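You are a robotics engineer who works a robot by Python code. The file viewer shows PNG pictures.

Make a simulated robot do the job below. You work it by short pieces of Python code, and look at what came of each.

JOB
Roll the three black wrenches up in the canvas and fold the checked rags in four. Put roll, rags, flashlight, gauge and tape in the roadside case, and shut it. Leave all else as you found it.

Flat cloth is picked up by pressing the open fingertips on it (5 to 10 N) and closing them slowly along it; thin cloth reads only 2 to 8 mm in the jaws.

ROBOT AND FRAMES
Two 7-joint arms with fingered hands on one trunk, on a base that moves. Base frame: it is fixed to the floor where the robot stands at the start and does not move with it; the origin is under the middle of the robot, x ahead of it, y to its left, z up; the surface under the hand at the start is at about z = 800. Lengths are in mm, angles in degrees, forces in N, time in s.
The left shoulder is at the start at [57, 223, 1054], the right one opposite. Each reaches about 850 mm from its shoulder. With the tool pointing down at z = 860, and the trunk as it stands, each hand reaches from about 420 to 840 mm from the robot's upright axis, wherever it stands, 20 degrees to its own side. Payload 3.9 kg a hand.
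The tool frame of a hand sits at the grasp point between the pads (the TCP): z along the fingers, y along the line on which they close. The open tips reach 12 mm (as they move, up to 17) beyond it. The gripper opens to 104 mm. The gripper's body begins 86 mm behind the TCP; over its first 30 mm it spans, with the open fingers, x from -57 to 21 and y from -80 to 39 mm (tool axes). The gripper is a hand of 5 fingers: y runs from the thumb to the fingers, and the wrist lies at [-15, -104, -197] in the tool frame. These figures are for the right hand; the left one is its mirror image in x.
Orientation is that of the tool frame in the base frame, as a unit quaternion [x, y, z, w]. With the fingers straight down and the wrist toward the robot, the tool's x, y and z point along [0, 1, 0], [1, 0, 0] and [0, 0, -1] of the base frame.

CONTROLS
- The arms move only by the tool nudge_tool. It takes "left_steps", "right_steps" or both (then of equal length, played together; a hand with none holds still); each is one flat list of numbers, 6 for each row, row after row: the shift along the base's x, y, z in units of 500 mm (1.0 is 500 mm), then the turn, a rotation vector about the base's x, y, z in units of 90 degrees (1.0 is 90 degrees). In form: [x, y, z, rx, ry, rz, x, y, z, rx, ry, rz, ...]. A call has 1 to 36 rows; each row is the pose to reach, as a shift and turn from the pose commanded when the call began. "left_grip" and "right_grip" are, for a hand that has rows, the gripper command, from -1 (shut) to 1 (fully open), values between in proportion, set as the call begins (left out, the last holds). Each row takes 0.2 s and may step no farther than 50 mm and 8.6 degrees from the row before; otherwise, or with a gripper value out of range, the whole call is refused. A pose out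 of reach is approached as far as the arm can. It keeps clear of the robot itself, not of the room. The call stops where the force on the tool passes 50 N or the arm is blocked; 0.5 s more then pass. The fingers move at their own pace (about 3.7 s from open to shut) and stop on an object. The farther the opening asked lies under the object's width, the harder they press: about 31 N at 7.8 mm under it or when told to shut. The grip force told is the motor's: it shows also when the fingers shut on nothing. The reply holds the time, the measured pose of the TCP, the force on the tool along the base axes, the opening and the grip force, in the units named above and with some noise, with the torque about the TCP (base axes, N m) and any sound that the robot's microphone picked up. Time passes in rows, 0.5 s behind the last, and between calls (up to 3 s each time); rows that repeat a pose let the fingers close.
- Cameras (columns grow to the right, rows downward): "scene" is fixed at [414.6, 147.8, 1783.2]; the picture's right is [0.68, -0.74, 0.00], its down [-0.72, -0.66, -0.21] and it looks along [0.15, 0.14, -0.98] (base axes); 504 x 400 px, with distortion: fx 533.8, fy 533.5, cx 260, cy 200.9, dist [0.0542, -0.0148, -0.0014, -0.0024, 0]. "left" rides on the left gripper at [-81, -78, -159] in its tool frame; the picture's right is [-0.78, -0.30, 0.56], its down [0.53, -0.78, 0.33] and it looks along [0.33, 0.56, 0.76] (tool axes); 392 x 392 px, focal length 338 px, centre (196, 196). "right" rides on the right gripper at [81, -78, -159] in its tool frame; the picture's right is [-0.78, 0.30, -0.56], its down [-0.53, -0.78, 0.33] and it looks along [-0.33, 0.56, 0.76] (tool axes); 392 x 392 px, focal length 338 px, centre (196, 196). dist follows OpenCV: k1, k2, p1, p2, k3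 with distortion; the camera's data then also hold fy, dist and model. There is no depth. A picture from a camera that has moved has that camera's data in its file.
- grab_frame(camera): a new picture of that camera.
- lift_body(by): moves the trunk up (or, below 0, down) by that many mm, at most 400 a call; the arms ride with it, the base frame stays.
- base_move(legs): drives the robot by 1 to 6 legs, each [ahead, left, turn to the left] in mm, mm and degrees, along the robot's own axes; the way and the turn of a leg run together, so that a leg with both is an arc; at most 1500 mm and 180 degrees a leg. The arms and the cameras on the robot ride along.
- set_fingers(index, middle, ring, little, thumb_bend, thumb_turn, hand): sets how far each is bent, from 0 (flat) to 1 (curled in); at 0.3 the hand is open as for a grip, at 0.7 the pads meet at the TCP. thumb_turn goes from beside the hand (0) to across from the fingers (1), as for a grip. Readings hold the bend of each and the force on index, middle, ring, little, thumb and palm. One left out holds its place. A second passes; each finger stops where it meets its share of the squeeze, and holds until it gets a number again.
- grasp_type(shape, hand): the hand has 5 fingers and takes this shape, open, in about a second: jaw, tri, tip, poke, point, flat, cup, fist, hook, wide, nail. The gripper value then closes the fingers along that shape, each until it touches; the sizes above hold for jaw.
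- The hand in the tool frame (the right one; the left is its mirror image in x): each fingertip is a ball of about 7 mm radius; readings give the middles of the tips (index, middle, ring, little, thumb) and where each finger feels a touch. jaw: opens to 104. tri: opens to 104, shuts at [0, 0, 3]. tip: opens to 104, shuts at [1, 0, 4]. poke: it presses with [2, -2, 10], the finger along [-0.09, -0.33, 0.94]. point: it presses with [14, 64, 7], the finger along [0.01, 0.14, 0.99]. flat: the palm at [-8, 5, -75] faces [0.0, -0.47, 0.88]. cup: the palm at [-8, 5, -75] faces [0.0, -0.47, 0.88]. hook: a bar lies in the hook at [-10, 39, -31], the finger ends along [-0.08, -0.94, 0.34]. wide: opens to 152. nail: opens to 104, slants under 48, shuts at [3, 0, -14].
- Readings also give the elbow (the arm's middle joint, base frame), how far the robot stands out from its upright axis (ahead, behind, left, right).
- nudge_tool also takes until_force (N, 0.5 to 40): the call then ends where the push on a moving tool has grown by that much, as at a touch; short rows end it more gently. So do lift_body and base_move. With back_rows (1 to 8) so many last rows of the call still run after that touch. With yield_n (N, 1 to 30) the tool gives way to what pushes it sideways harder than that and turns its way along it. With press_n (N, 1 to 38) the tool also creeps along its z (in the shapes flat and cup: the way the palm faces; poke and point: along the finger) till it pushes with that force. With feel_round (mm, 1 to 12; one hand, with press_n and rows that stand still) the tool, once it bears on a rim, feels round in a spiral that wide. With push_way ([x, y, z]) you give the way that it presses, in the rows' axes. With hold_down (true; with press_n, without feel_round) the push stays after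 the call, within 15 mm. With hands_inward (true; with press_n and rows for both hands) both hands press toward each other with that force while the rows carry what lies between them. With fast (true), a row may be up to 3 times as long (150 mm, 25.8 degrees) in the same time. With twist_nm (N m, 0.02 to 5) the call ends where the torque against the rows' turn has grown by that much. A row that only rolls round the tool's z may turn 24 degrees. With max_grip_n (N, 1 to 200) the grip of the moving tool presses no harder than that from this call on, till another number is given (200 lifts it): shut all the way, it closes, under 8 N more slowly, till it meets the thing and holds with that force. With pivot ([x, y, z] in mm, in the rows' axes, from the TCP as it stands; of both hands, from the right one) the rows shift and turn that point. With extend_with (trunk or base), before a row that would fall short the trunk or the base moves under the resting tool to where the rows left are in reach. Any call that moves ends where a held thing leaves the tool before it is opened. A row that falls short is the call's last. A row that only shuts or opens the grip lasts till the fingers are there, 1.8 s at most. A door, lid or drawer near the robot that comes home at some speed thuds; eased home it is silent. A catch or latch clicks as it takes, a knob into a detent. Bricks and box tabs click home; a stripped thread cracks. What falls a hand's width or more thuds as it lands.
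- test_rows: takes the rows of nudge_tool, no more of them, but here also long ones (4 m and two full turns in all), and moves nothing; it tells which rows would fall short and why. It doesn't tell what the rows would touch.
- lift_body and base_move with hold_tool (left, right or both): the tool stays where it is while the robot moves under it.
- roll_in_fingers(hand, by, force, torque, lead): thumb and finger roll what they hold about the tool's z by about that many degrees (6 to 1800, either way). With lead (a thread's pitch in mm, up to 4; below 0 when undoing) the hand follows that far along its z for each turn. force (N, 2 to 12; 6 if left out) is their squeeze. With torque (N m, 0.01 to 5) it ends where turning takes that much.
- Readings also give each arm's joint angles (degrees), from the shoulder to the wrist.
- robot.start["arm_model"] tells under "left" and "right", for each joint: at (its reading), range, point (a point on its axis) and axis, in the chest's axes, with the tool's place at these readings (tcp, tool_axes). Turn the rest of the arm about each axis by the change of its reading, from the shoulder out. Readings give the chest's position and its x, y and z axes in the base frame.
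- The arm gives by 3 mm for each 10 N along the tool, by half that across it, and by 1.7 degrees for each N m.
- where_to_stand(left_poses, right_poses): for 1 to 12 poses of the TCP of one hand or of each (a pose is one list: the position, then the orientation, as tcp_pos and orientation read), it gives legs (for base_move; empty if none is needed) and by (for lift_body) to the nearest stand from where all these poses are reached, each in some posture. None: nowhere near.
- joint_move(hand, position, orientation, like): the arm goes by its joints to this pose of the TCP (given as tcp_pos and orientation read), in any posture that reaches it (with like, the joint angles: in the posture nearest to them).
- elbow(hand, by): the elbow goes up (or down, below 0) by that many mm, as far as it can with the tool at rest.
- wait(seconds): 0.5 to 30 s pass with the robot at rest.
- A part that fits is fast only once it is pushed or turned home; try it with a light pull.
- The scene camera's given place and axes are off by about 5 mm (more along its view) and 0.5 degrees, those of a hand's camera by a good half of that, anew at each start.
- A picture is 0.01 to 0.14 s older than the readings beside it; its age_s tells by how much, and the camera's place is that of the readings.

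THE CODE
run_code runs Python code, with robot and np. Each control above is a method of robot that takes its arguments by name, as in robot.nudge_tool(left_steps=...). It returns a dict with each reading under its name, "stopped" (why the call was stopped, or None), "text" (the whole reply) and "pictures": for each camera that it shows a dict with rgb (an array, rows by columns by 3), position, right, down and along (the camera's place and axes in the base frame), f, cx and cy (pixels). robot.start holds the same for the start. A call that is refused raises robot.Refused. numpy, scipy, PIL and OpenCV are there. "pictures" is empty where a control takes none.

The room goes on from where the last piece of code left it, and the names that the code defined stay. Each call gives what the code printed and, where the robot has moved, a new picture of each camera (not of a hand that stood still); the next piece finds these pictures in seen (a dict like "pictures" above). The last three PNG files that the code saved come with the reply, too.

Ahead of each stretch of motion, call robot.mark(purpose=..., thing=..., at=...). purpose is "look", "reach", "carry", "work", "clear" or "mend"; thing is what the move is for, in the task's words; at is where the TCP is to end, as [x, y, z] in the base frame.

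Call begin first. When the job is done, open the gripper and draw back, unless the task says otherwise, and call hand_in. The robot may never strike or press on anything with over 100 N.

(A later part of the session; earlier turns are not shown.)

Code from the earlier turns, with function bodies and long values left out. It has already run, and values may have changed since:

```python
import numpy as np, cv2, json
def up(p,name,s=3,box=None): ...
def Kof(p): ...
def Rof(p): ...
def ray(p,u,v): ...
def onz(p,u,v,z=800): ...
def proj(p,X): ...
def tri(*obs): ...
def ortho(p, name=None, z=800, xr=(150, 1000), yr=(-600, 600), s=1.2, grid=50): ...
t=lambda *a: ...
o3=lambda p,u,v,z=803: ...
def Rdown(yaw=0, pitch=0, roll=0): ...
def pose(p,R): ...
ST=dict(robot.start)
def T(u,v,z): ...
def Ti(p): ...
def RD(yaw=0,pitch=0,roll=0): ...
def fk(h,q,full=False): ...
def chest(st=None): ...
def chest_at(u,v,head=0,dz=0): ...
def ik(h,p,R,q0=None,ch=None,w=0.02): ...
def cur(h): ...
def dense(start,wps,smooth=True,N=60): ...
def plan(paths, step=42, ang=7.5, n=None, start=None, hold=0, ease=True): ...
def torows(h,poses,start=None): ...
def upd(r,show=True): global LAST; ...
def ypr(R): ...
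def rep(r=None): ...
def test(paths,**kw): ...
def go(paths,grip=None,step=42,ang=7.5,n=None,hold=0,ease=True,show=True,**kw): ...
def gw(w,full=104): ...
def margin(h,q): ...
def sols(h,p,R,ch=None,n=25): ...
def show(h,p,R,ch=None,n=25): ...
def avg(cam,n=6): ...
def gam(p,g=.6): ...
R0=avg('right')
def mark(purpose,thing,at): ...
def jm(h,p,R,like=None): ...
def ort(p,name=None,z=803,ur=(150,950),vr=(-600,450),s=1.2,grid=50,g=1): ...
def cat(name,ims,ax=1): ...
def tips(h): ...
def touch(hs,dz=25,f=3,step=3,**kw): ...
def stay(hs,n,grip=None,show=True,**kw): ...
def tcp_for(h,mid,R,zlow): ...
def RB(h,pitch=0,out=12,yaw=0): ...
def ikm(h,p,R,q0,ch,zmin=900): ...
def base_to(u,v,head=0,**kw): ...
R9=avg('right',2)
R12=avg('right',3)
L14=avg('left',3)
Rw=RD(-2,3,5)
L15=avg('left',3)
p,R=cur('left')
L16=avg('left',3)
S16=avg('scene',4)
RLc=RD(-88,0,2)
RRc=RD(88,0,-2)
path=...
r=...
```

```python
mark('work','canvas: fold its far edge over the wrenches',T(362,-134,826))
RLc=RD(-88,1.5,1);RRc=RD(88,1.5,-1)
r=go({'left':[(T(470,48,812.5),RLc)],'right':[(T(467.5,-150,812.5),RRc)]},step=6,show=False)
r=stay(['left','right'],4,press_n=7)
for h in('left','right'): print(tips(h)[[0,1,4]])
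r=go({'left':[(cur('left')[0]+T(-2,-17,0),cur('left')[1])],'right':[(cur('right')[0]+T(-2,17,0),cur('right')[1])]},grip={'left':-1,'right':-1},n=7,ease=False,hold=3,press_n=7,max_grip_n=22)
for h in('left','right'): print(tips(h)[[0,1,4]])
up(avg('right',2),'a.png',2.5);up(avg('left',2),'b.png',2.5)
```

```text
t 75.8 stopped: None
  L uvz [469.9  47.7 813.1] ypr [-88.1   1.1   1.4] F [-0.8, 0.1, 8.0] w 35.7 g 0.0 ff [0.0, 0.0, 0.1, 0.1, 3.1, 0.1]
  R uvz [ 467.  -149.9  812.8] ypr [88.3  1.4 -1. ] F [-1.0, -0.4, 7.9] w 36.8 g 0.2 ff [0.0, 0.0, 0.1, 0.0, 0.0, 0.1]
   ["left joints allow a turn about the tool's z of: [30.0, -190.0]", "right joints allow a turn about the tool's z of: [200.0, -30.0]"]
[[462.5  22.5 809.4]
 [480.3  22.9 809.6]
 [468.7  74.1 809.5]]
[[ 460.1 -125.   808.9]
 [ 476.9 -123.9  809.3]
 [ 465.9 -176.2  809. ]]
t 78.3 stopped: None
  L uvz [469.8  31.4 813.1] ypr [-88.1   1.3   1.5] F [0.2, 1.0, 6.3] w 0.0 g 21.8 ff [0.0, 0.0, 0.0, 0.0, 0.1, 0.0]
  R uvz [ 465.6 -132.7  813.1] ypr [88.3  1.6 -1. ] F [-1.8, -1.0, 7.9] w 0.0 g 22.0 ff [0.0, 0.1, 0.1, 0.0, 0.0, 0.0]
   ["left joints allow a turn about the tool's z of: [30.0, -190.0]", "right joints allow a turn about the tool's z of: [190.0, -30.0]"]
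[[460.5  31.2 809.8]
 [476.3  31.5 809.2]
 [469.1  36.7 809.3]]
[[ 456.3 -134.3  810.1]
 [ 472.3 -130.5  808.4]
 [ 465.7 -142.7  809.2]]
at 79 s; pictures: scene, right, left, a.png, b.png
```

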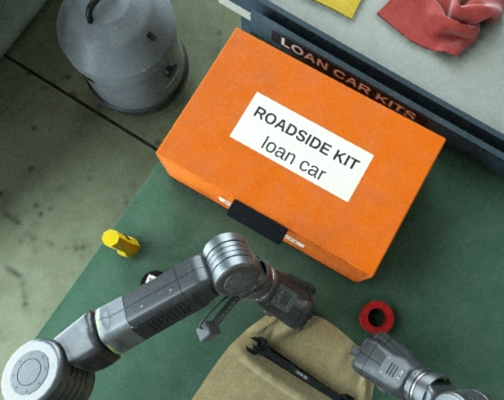

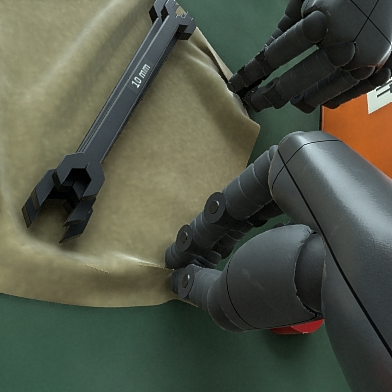

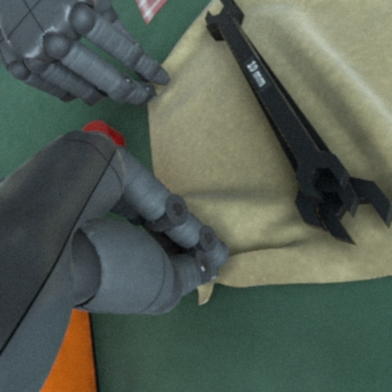

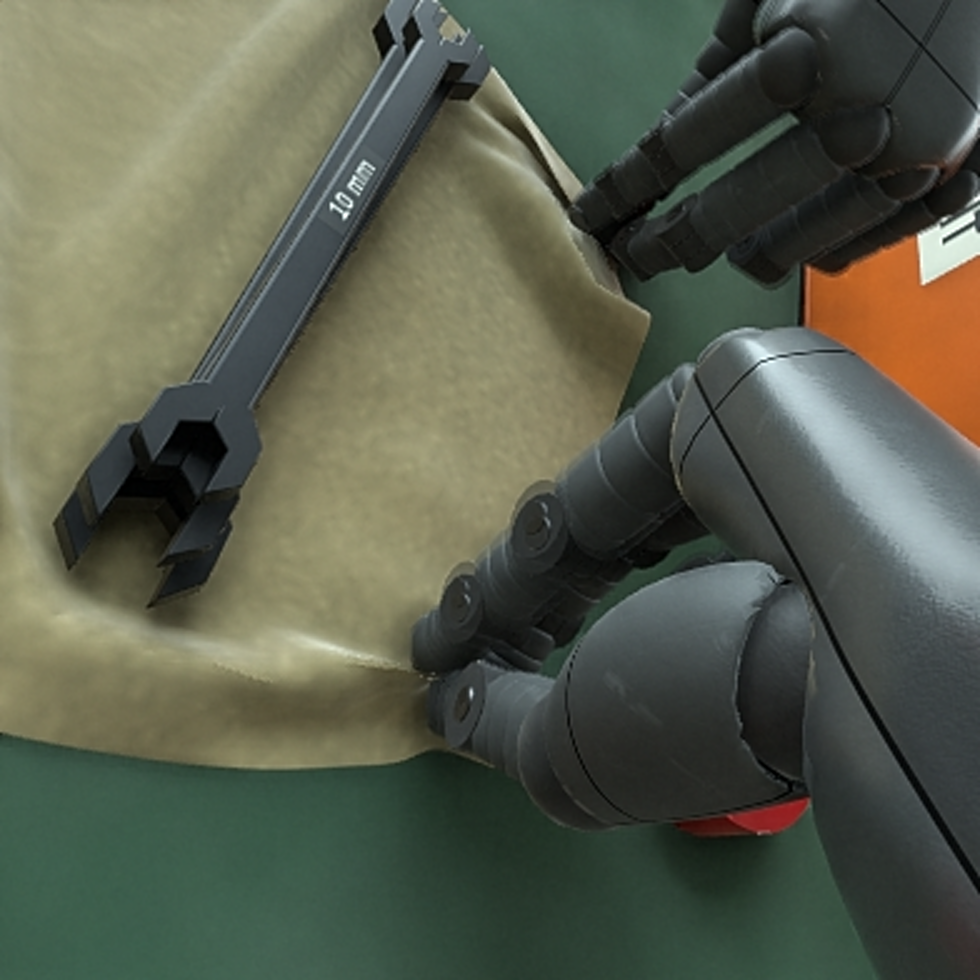

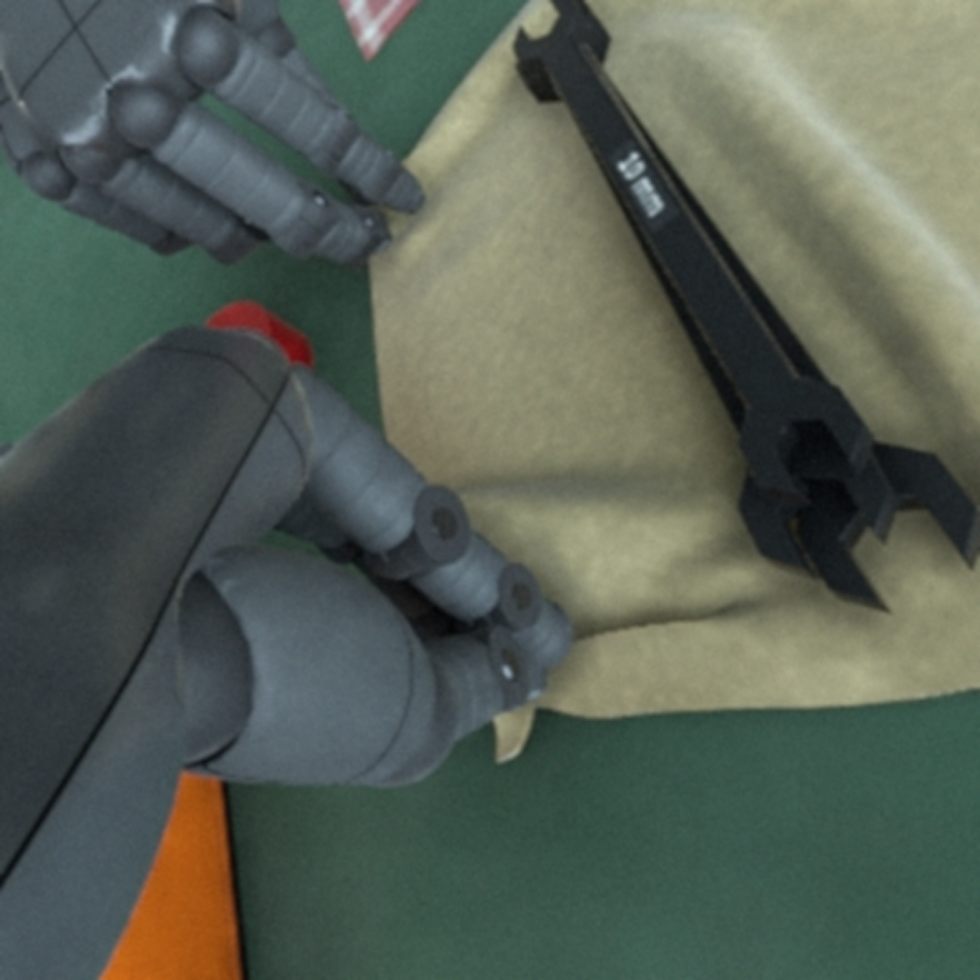

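```python
def two(lst,vl,vr):
    return {'left':[(T(u+1,vl,z),RD(-88,0,t)) for u,z,t in lst],'right':[(T(u-1,vr,z),RD(88,0,-t)) for u,z,t in lst]}
path=two([(458,836,5),(430,858,14),(392,858,22)],33,-134)
r=test(path,step=14)
if 'every row' in r['text']:
    r=go(path,step=14)
    up(avg('right',2),'a.png',2.5);up(avg('left',2),'b.png',2.5)
```

```text
9 rows: every row is in reach
left fingertips at the last pose, as now bent (base frame): [[372.0, 102.0, 848.0], [389.0, 105.0, 854.0], [379.0, 109.0, 920.0], [387.0, 110.0, 929.0], [380.0, 106.0, 852.0]]
right fingertips at the last pose, as now bent (base frame): [[403.0, -65.0, 847.0], [418.0, -60.0, 852.0], [410.0, -69.0, 919.0], [418.0, -69.0, 929.0], [412.0, -72.0, 851.0]]
t 81.0 stopped: None
  L uvz [391.9  32.7 853.8] ypr [-87.7   0.3  21.7] F [-0.8, 0.4, -0.5] w 0.0 g 3.4 ff [0.0, 0.1, 0.1, 0.0, 0.1, 0.1]
  R uvz [ 390.5 -134.5  854. ] ypr [ 87.7   0.1 -21.5] F [0.3, 0.0, -0.2] w 0.0 g 22.3 ff [0.0, 0.0, 0.1, 0.0, 0.0, 0.0]
   ["left joints allow a turn about the tool's z of: [160.0, -120.0]", "right joints allow a turn about the tool's z of: [180.0, -160.0]"]
at 81 s; pictures: scene, right, left, a.png, b.png
```

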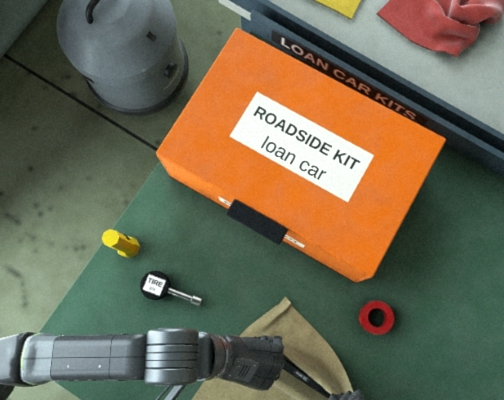

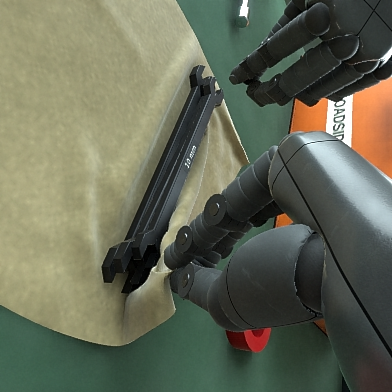

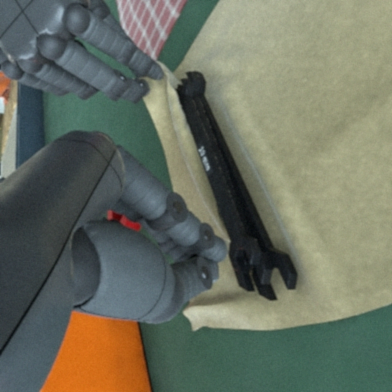

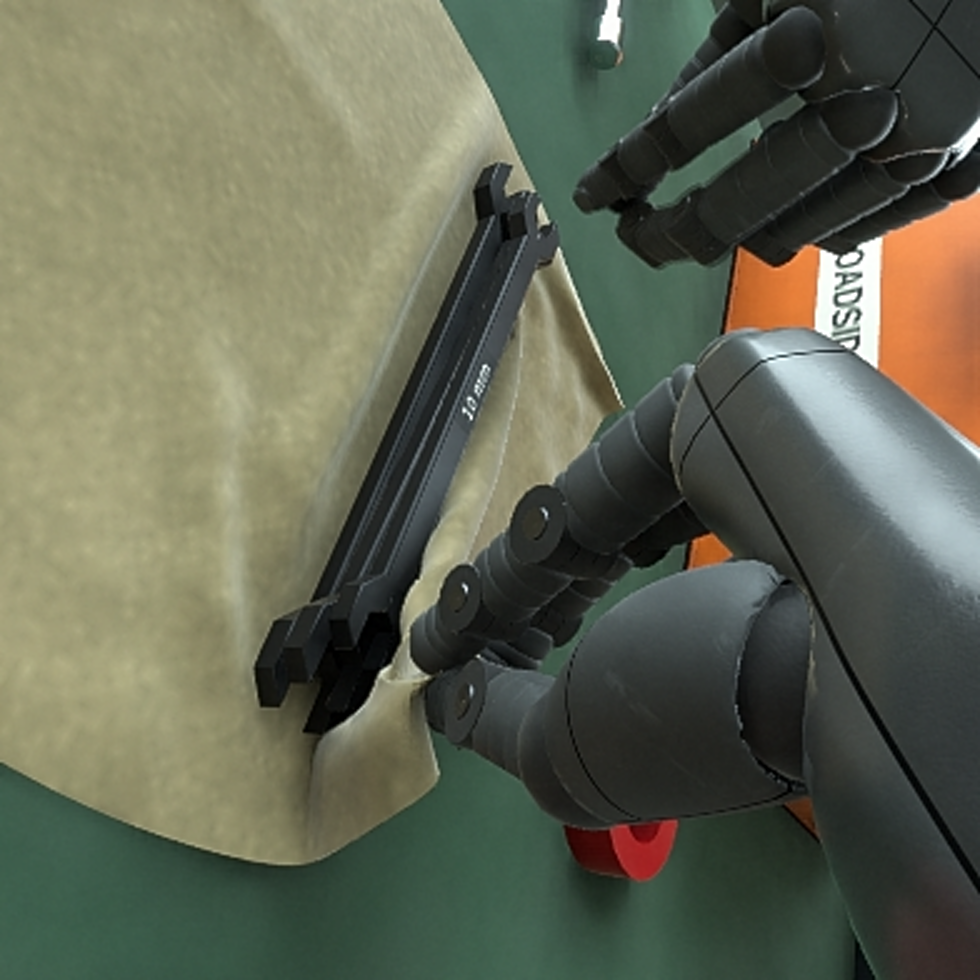

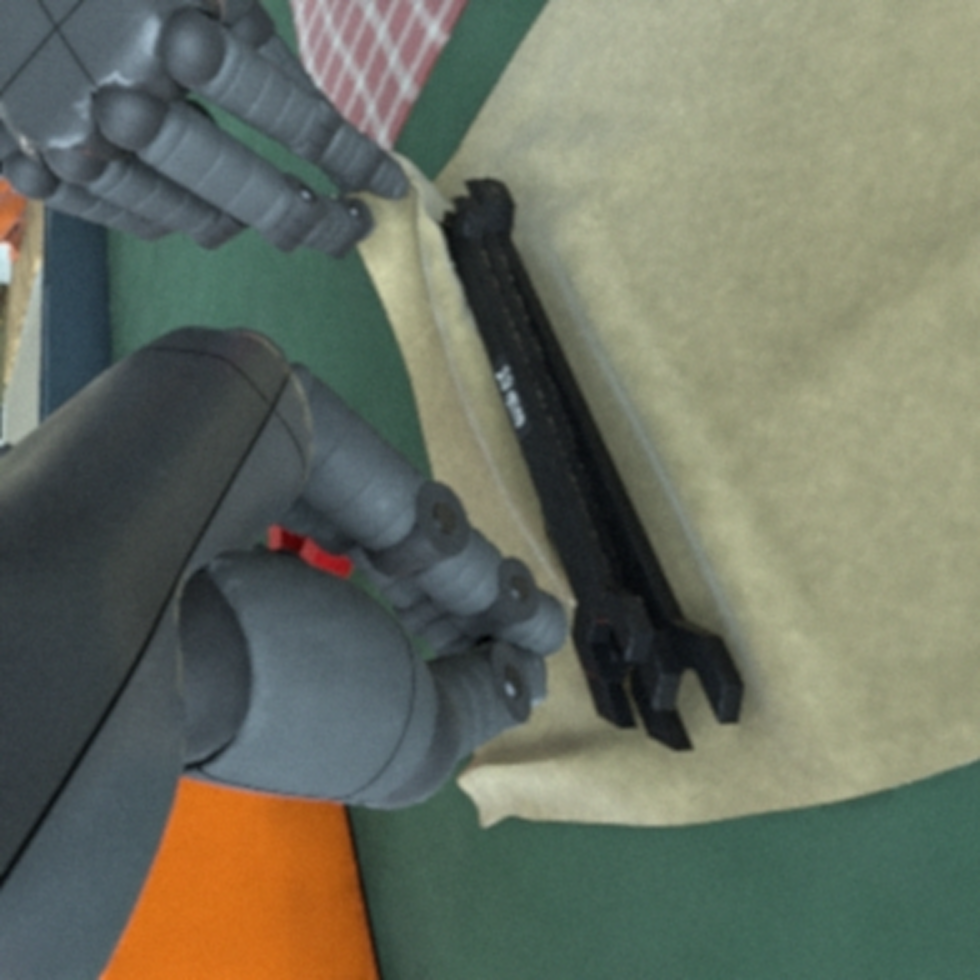

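```python
print(ST['left_fingertips'],ST['right_fingertips'])
S17=avg('scene',4);L17=avg('left',3)
cat('a.png',[ort(p,z=z,ur=(330,520),vr=(-210,110),s=3,grid=20,g=.7) for p,z in ((S17,803),(L17,803))],0)
up(S17,'b.png',6,(190,270,400,400))
```

```text
[[-7.7, 1.7, 3.6], [9.3, 2.5, 2.4], [25.0, -6.8, -59.4], [35.4, -8.1, -65.1], [-0.2, -5.7, 3.8]] [[9.3, -2.0, 2.8], [-8.3, 1.1, 5.0], [-25.2, -4.6, -65.9], [-37.0, -6.0, -71.6], [-0.3, -8.7, 3.7]]
at 81 s; pictures: a.png, b.png
```

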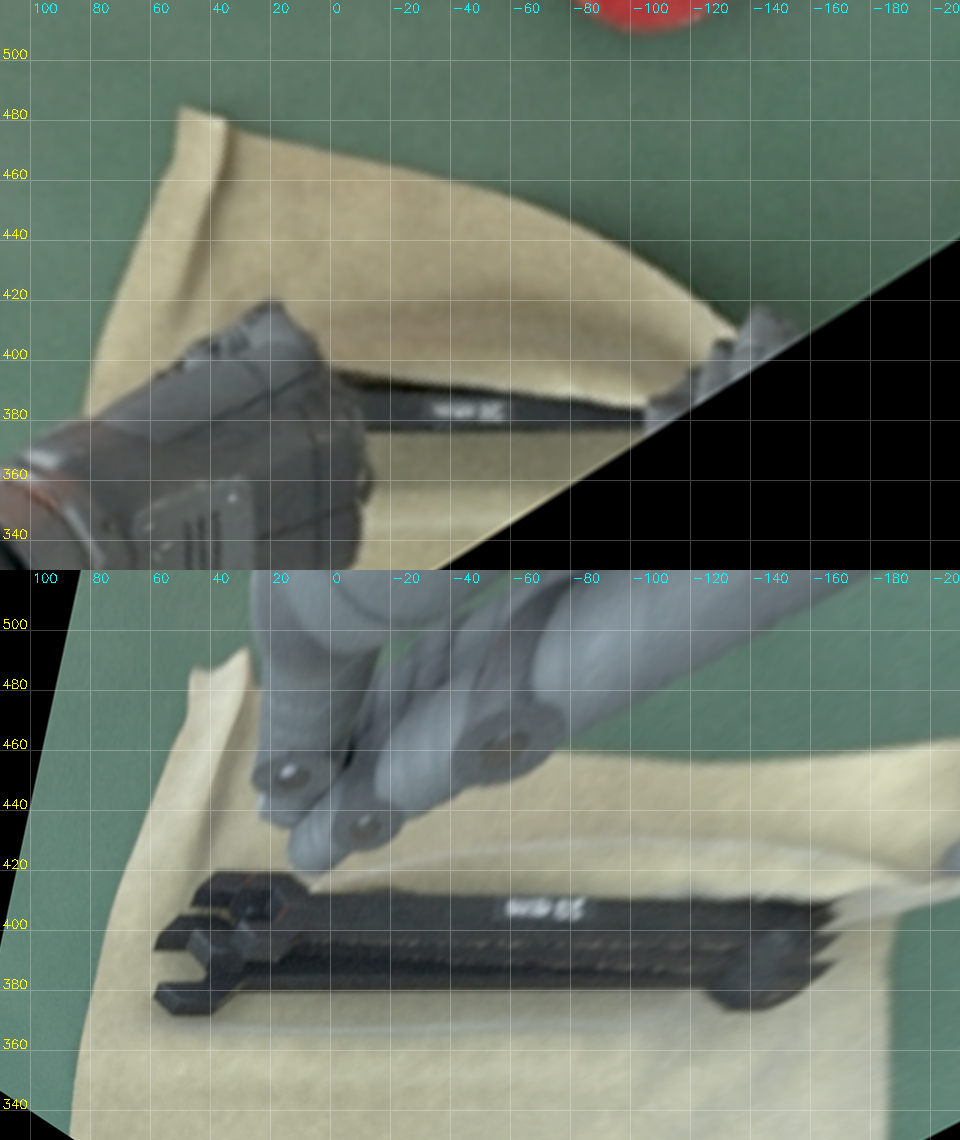

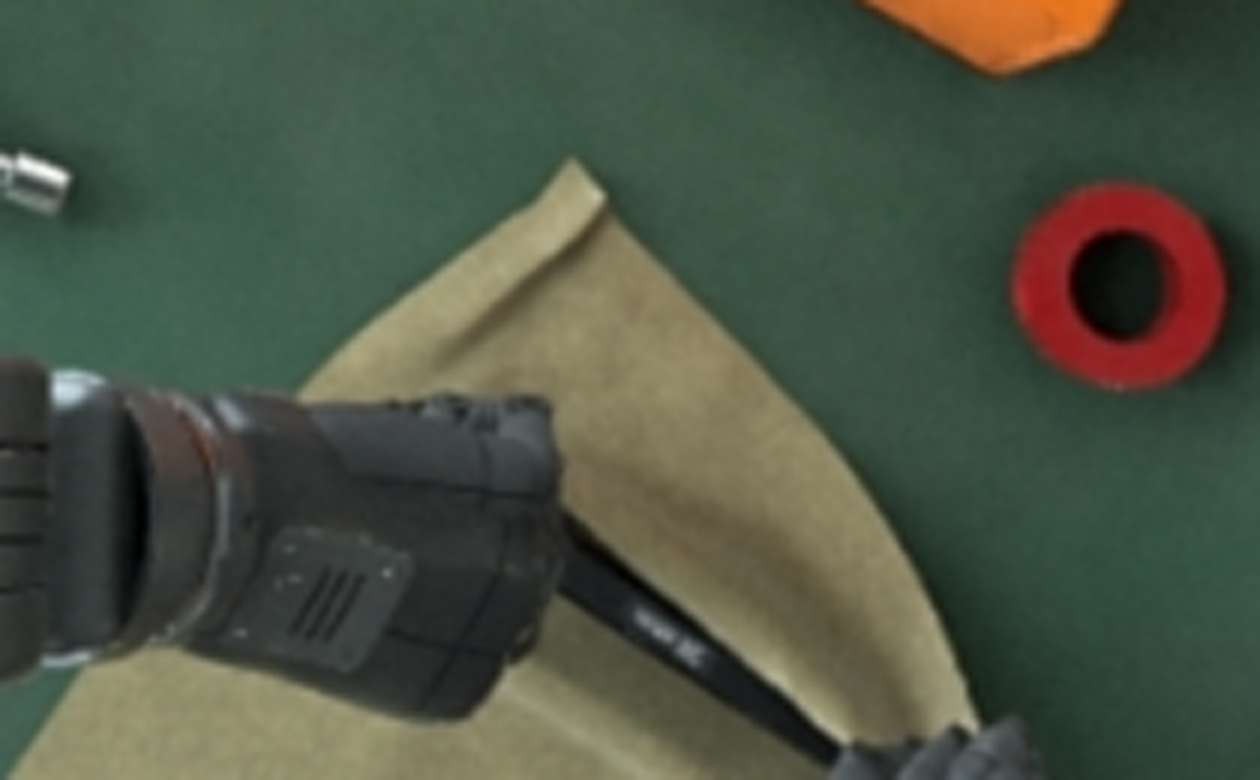

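```python
mark('mend','canvas far left corner',T(463,31,813))
r=upd(robot.grasp_type(shape='jaw',hand='left'),False)
RLc=RD(-98,1.5,1)
r=go({'left':[(T(435,33,868),RD(-93,0,12)),(T(462,31,845),RLc),(T(463,31,813.5),RLc)]},grip={'left':gw(28)},step=7,hold=1)
print(tips('left'))
up(avg('left',2),'b.png',2.5)
```

```text
t 86.5 stopped: None
  L uvz [462.9  30.5 813.9] ypr [-97.9   1.3   1.1] F [-0.4, 0.0, -0.4] w 27.1 g 0.0 ff [0.1, 0.0, 0.0, 0.0, 0.0, 0.0]
  R uvz [ 390.6 -134.9  853.9] ypr [ 87.7   0.1 -21.5] F [0.5, 0.1, -0.3] w 0.0 g 22.0 ff [0.0, 0.0, 0.1, 0.0, 0.1, 0.0]
   ["left joints allow a turn about the tool's z of: [20.0, -200.0]"]
[[453.   10.8 810.3]
 [470.8   8.  811. ]
 [488.2   6.1 815.5]
 [501.5   1.7 827.2]
 [465.8  51.1 811. ]]
at 87 s; pictures: scene, left, b.png
```

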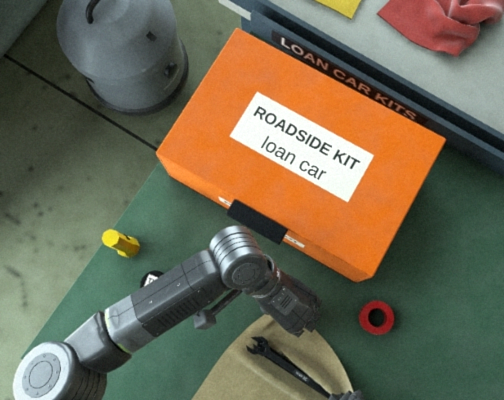

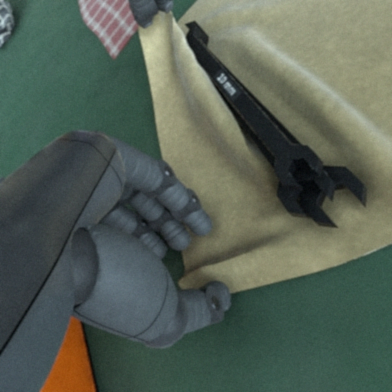

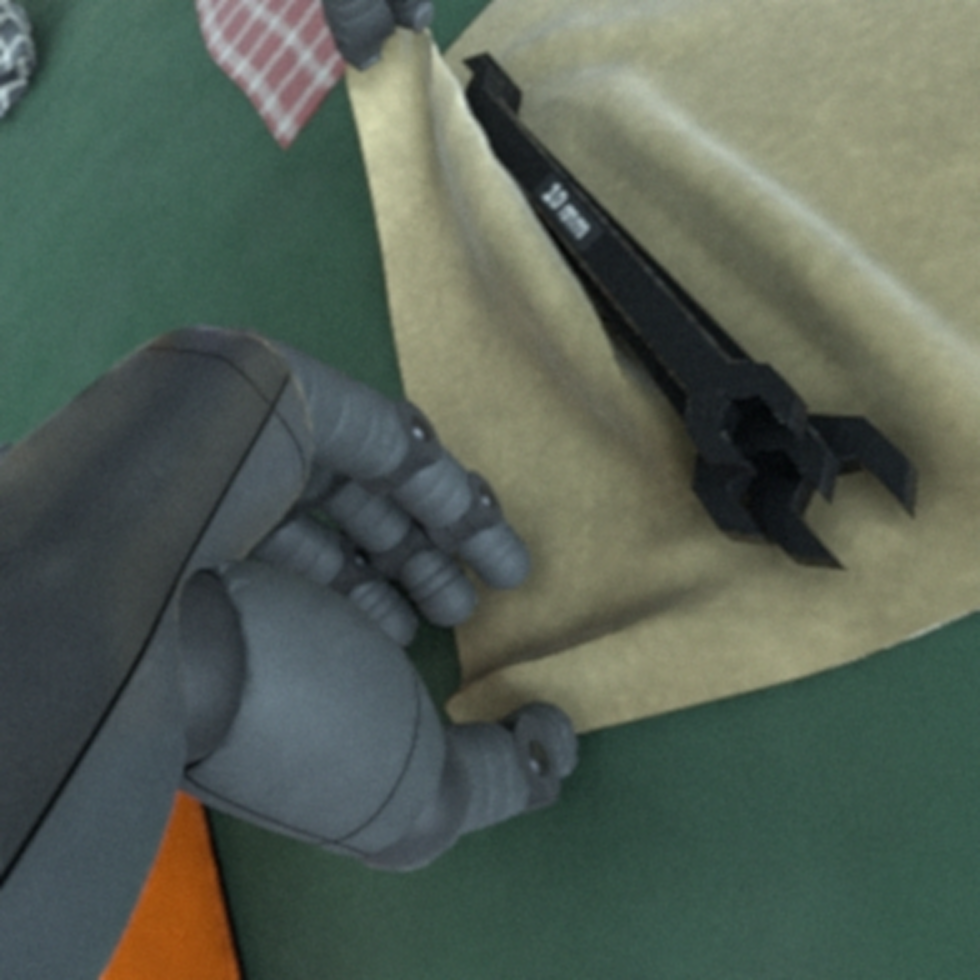

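```python
r=stay('left',3,press_n=6,show=False)
r=stay('left',4,-1,press_n=6,max_grip_n=200);print(r['left_fingertips'])
mark('work','canvas: fold its far edge over the wrenches',T(362,33,828))
r=go({'left':[(T(455,31,836),RD(-95,0,5)),(T(430,32,855),RD(-91,0,14)),(T(394,34,855),RD(-88,0,22))]},step=13);print(r['left_fingertips'])
up(avg('right',2),'a.png',2.5);up(avg('left',2),'b.png',2.5)
```

```text
t 90.1 stopped: None
  L uvz [463.4  30.2 812.7] ypr [-97.9   1.3   1.3] F [-0.8, 0.9, 6.8] w 0.0 g 31.4 ff [0.0, 0.0, 0.1, 0.1, 1.6, 0.0]
  R uvz [ 390.2 -134.8  854.3] ypr [ 87.7   0.1 -21.6] F [0.5, 0.0, -0.4] w 0.0 g 21.5 ff [0.0, 0.1, 0.1, 0.0, 0.0, 0.0]
   ["left joints allow a turn about the tool's z of: [20.0, -200.0]"]
[[-7.3, 4.1, 5.0], [12.9, -0.3, 4.4], [28.5, -1.0, 0.5], [42.4, 2.0, -13.0], [2.0, -5.5, 2.7]]
t 92.3 stopped: None
  L uvz [393.4  34.9 851.7] ypr [-88.3   0.2  21.8] F [-0.9, 0.6, -0.8] w 0.0 g 31.1 ff [0.0, 0.1, 0.1, 0.0, 0.0, 0.1]
  R uvz [ 390.4 -134.5  854.1] ypr [ 87.8  -0.  -21.5] F [0.3, -0.1, -0.2] w 0.0 g 21.8 ff [0.0, 0.0, 0.0, 0.0, 0.1, 0.0]
   ["left joints allow a turn about the tool's z of: [160.0, -120.0]"]
[[-7.3, 4.1, 5.0], [12.9, -0.3, 4.4], [28.5, -1.0, 0.5], [42.4, 2.0, -13.0], [2.0, -5.5, 2.7]]
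at 92 s; pictures: scene, left, a.png, b.png
```

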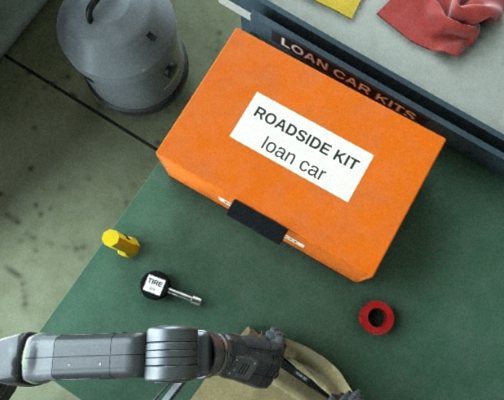

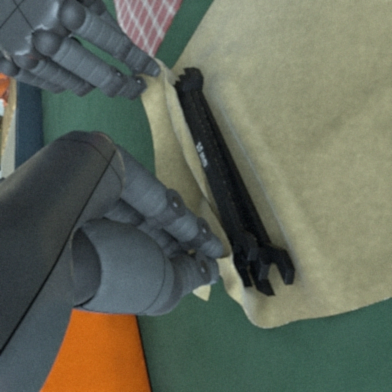

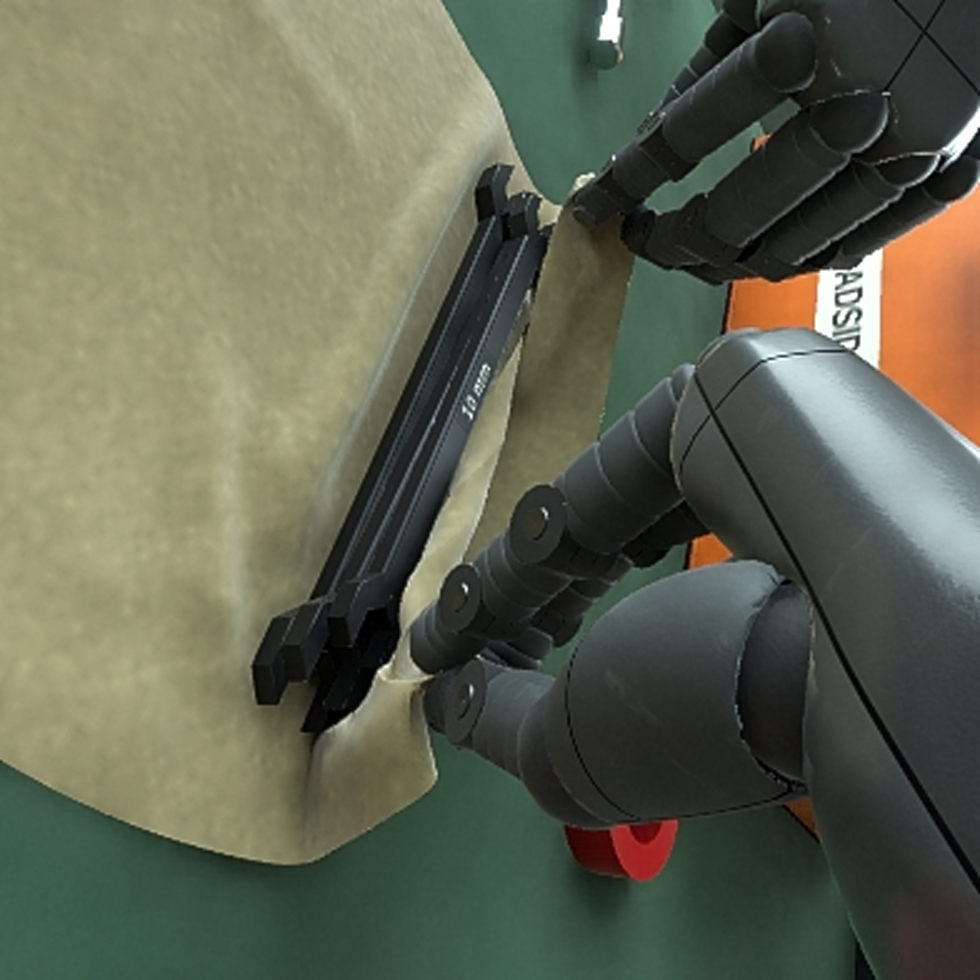

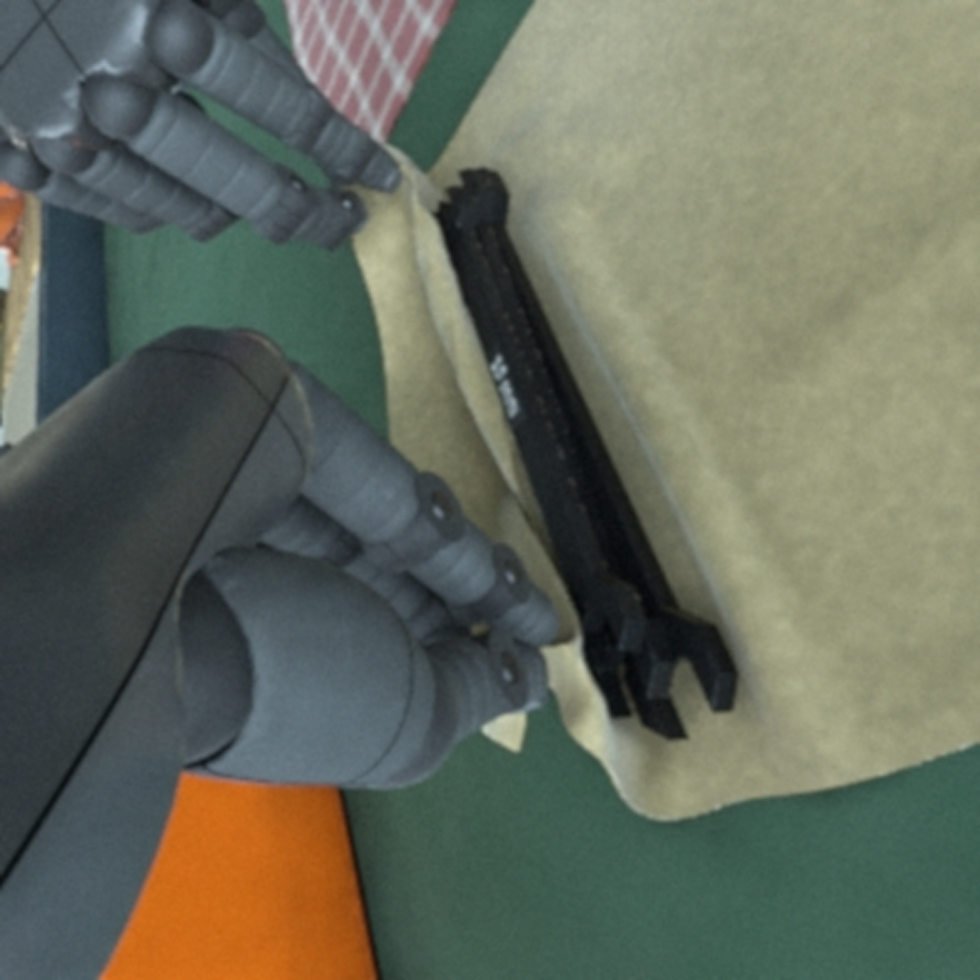

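```python
path={'left':[(T(385,41,852),RD(-88,0,35)),(T(368,44,845),RD(-88,0,48))],'right':[(T(383,-142,852),RD(88,0,-35)),(T(366,-146,845),RD(88,0,-48))]}
r=test(path,step=8,ang=5)
if 'every row' in r['text']:
    r=go(path,step=8,ang=5)
    for h in('left','right'): print(r[h+'_joint angles'],Ti(r[h+'_elbow']))
    up(avg('right',2),'a.png',2.5);up(avg('left',2),'b.png',2.5);up(avg('scene',3),'c.png',5,(190,270,400,400))
```

```text
7 rows: every row is in reach
left fingertips at the last pose, as now bent (base frame): [[354.0, 104.0, 836.0], [365.0, 111.0, 851.0], [373.0, 112.0, 866.0], [373.0, 110.0, 885.0], [356.0, 115.0, 844.0]]
right fingertips at the last pose, as now bent (base frame): [[383.0, -81.0, 835.0], [396.0, -76.0, 847.0], [355.0, -88.0, 907.0], [359.0, -88.0, 919.0], [390.0, -87.0, 842.0]]
t 94.3 stopped: None
  L uvz [368.5  43.8 845. ] ypr [-87.6  -0.1  47.7] F [-0.5, 1.7, -1.0] w 0.0 g 30.9 ff [0.1, 0.0, 0.0, 0.0, 0.0, 0.1]
  R uvz [ 366.5 -145.4  844.3] ypr [ 88.3  -0.2 -48.2] F [0.8, 0.4, 0.1] w 0.0 g 21.7 ff [0.0, 0.0, 0.0, 0.0, 0.1, 0.0]
   ["left joints allow a turn about the tool's z of: [230.0, -120.0]", "right joints allow a turn about the tool's z of: [180.0, -230.0]"]
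[66.8, 49.6, -64.4, 123.2, 44.9, -49.1, -28.8] [ 93.8 409.8 940. ]
[89.6, 52.8, -91.8, 123.3, 40.1, -37.6, -13.1] [ 107.1 -523.6 1017. ]
at 94 s; pictures: scene, right, left, a.png, b.png, c.png
```

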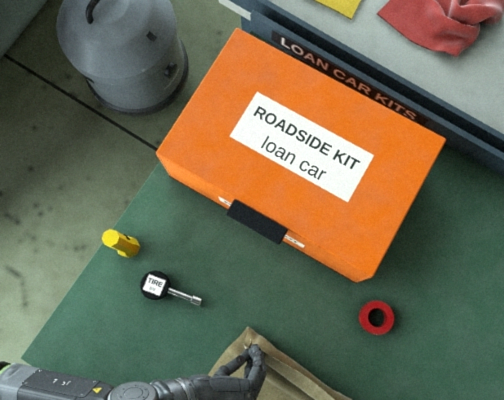

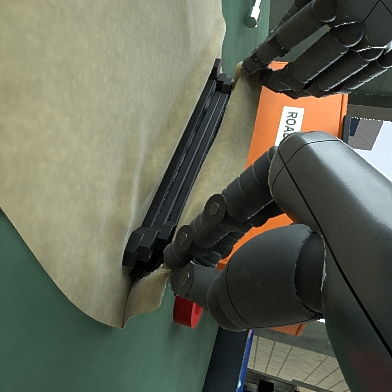

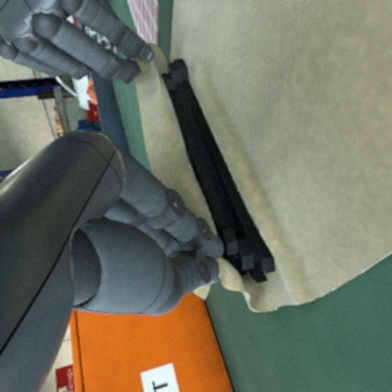

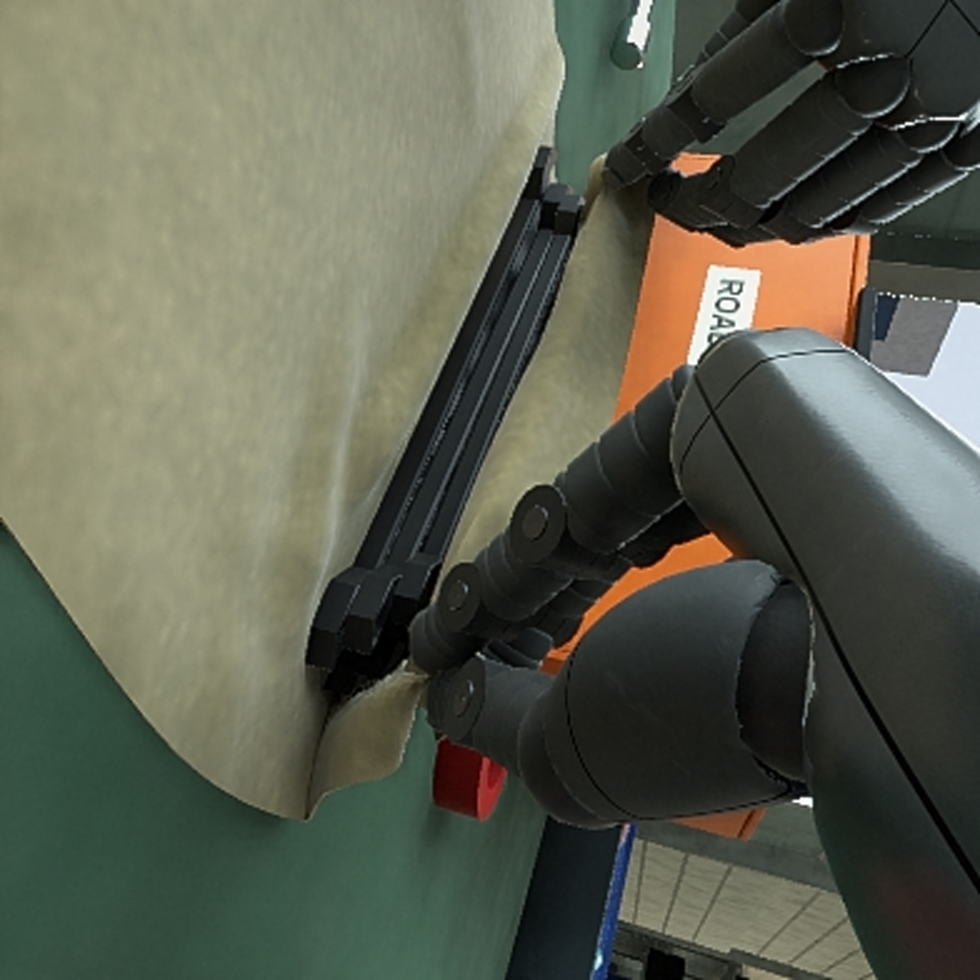

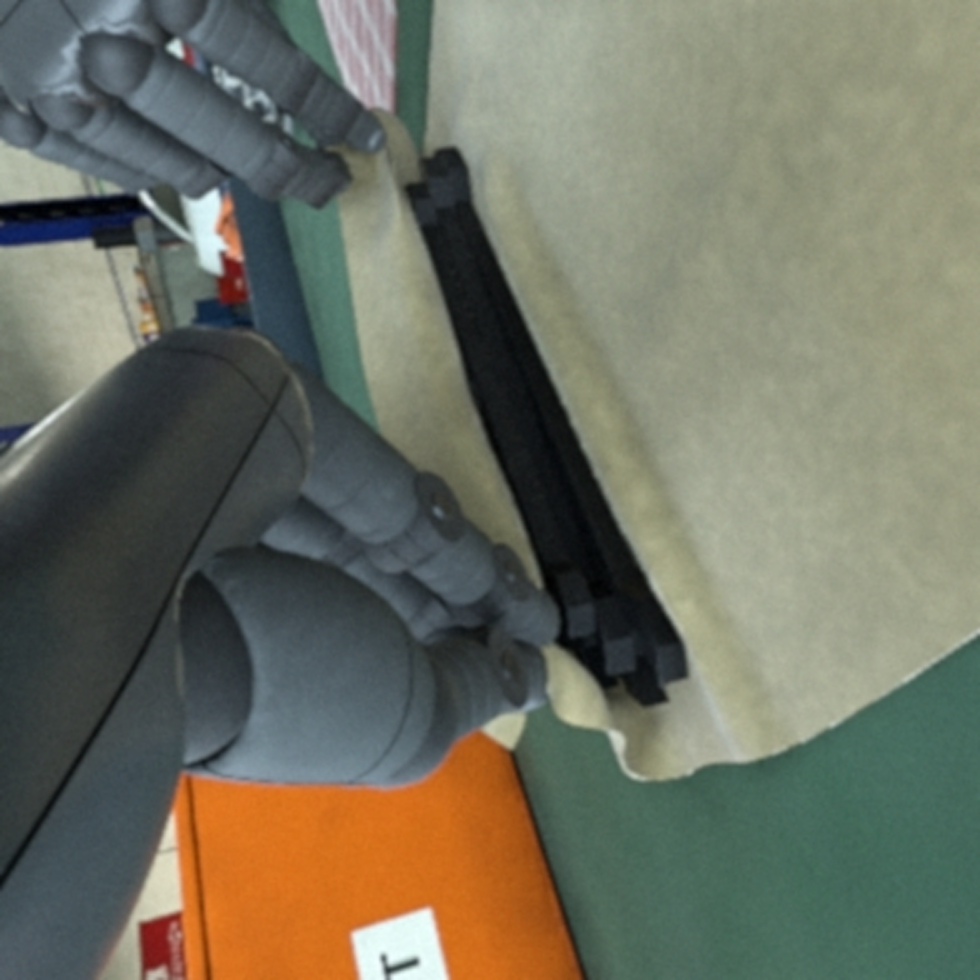

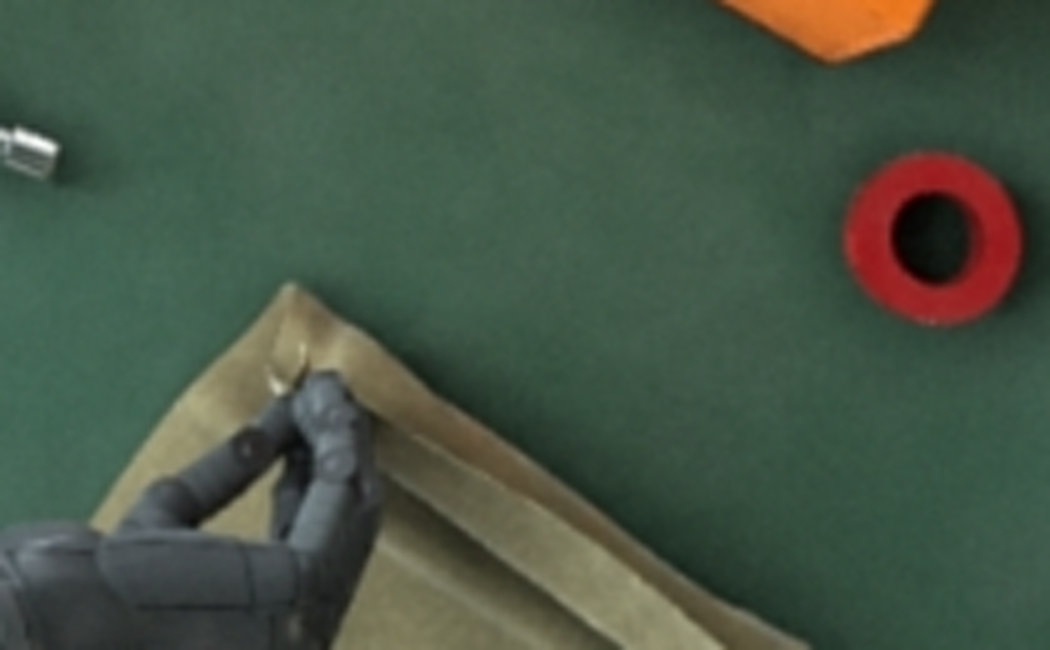

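```python
path={'left':[(T(357,43,834),RD(-88,0,50)),(T(352,43,822),RD(-88,0,50))],'right':[(T(355,-145,834),RD(88,0,-50)),(T(350,-145,822),RD(88,0,-50))]}
r=go(path,step=5,ang=5,until_force=4)
for h in('left','right'): print(tips(h)[[0,1,4]])
up(avg('right',2),'a.png',2.5);up(avg('left',2),'b.png',2.5);up(avg('scene',3),'c.png',5,(190,270,400,400))
```

```text
t 96.0 stopped: None
  L uvz [351.8  42.5 822.1] ypr [-87.9   0.4  50.5] F [-0.6, 0.8, -0.4] w 0.0 g 31.0 ff [0.0, 0.0, 0.1, 0.0, 0.0, 0.0]
  R uvz [ 350.1 -145.8  822.9] ypr [ 87.6   0.5 -50.2] F [1.0, 1.1, 2.3] w 0.0 g 22.3 ff [0.1, 0.1, 0.0, 0.0, 0.0, 0.0]
   ["left joints allow a turn about the tool's z of: [230.0, -110.0]", "right joints allow a turn about the tool's z of: [160.0, -230.0]"]
[[350.5  37.6 813.5]
 [363.4  43.2 829.2]
 [353.6  47.7 820. ]]
[[ 345.9 -147.2  814.6]
 [ 359.3 -145.1  826.1]
 [ 352.8 -154.6  820.7]]
at 96 s; pictures: scene, right, left, a.png, b.png, c.png
```

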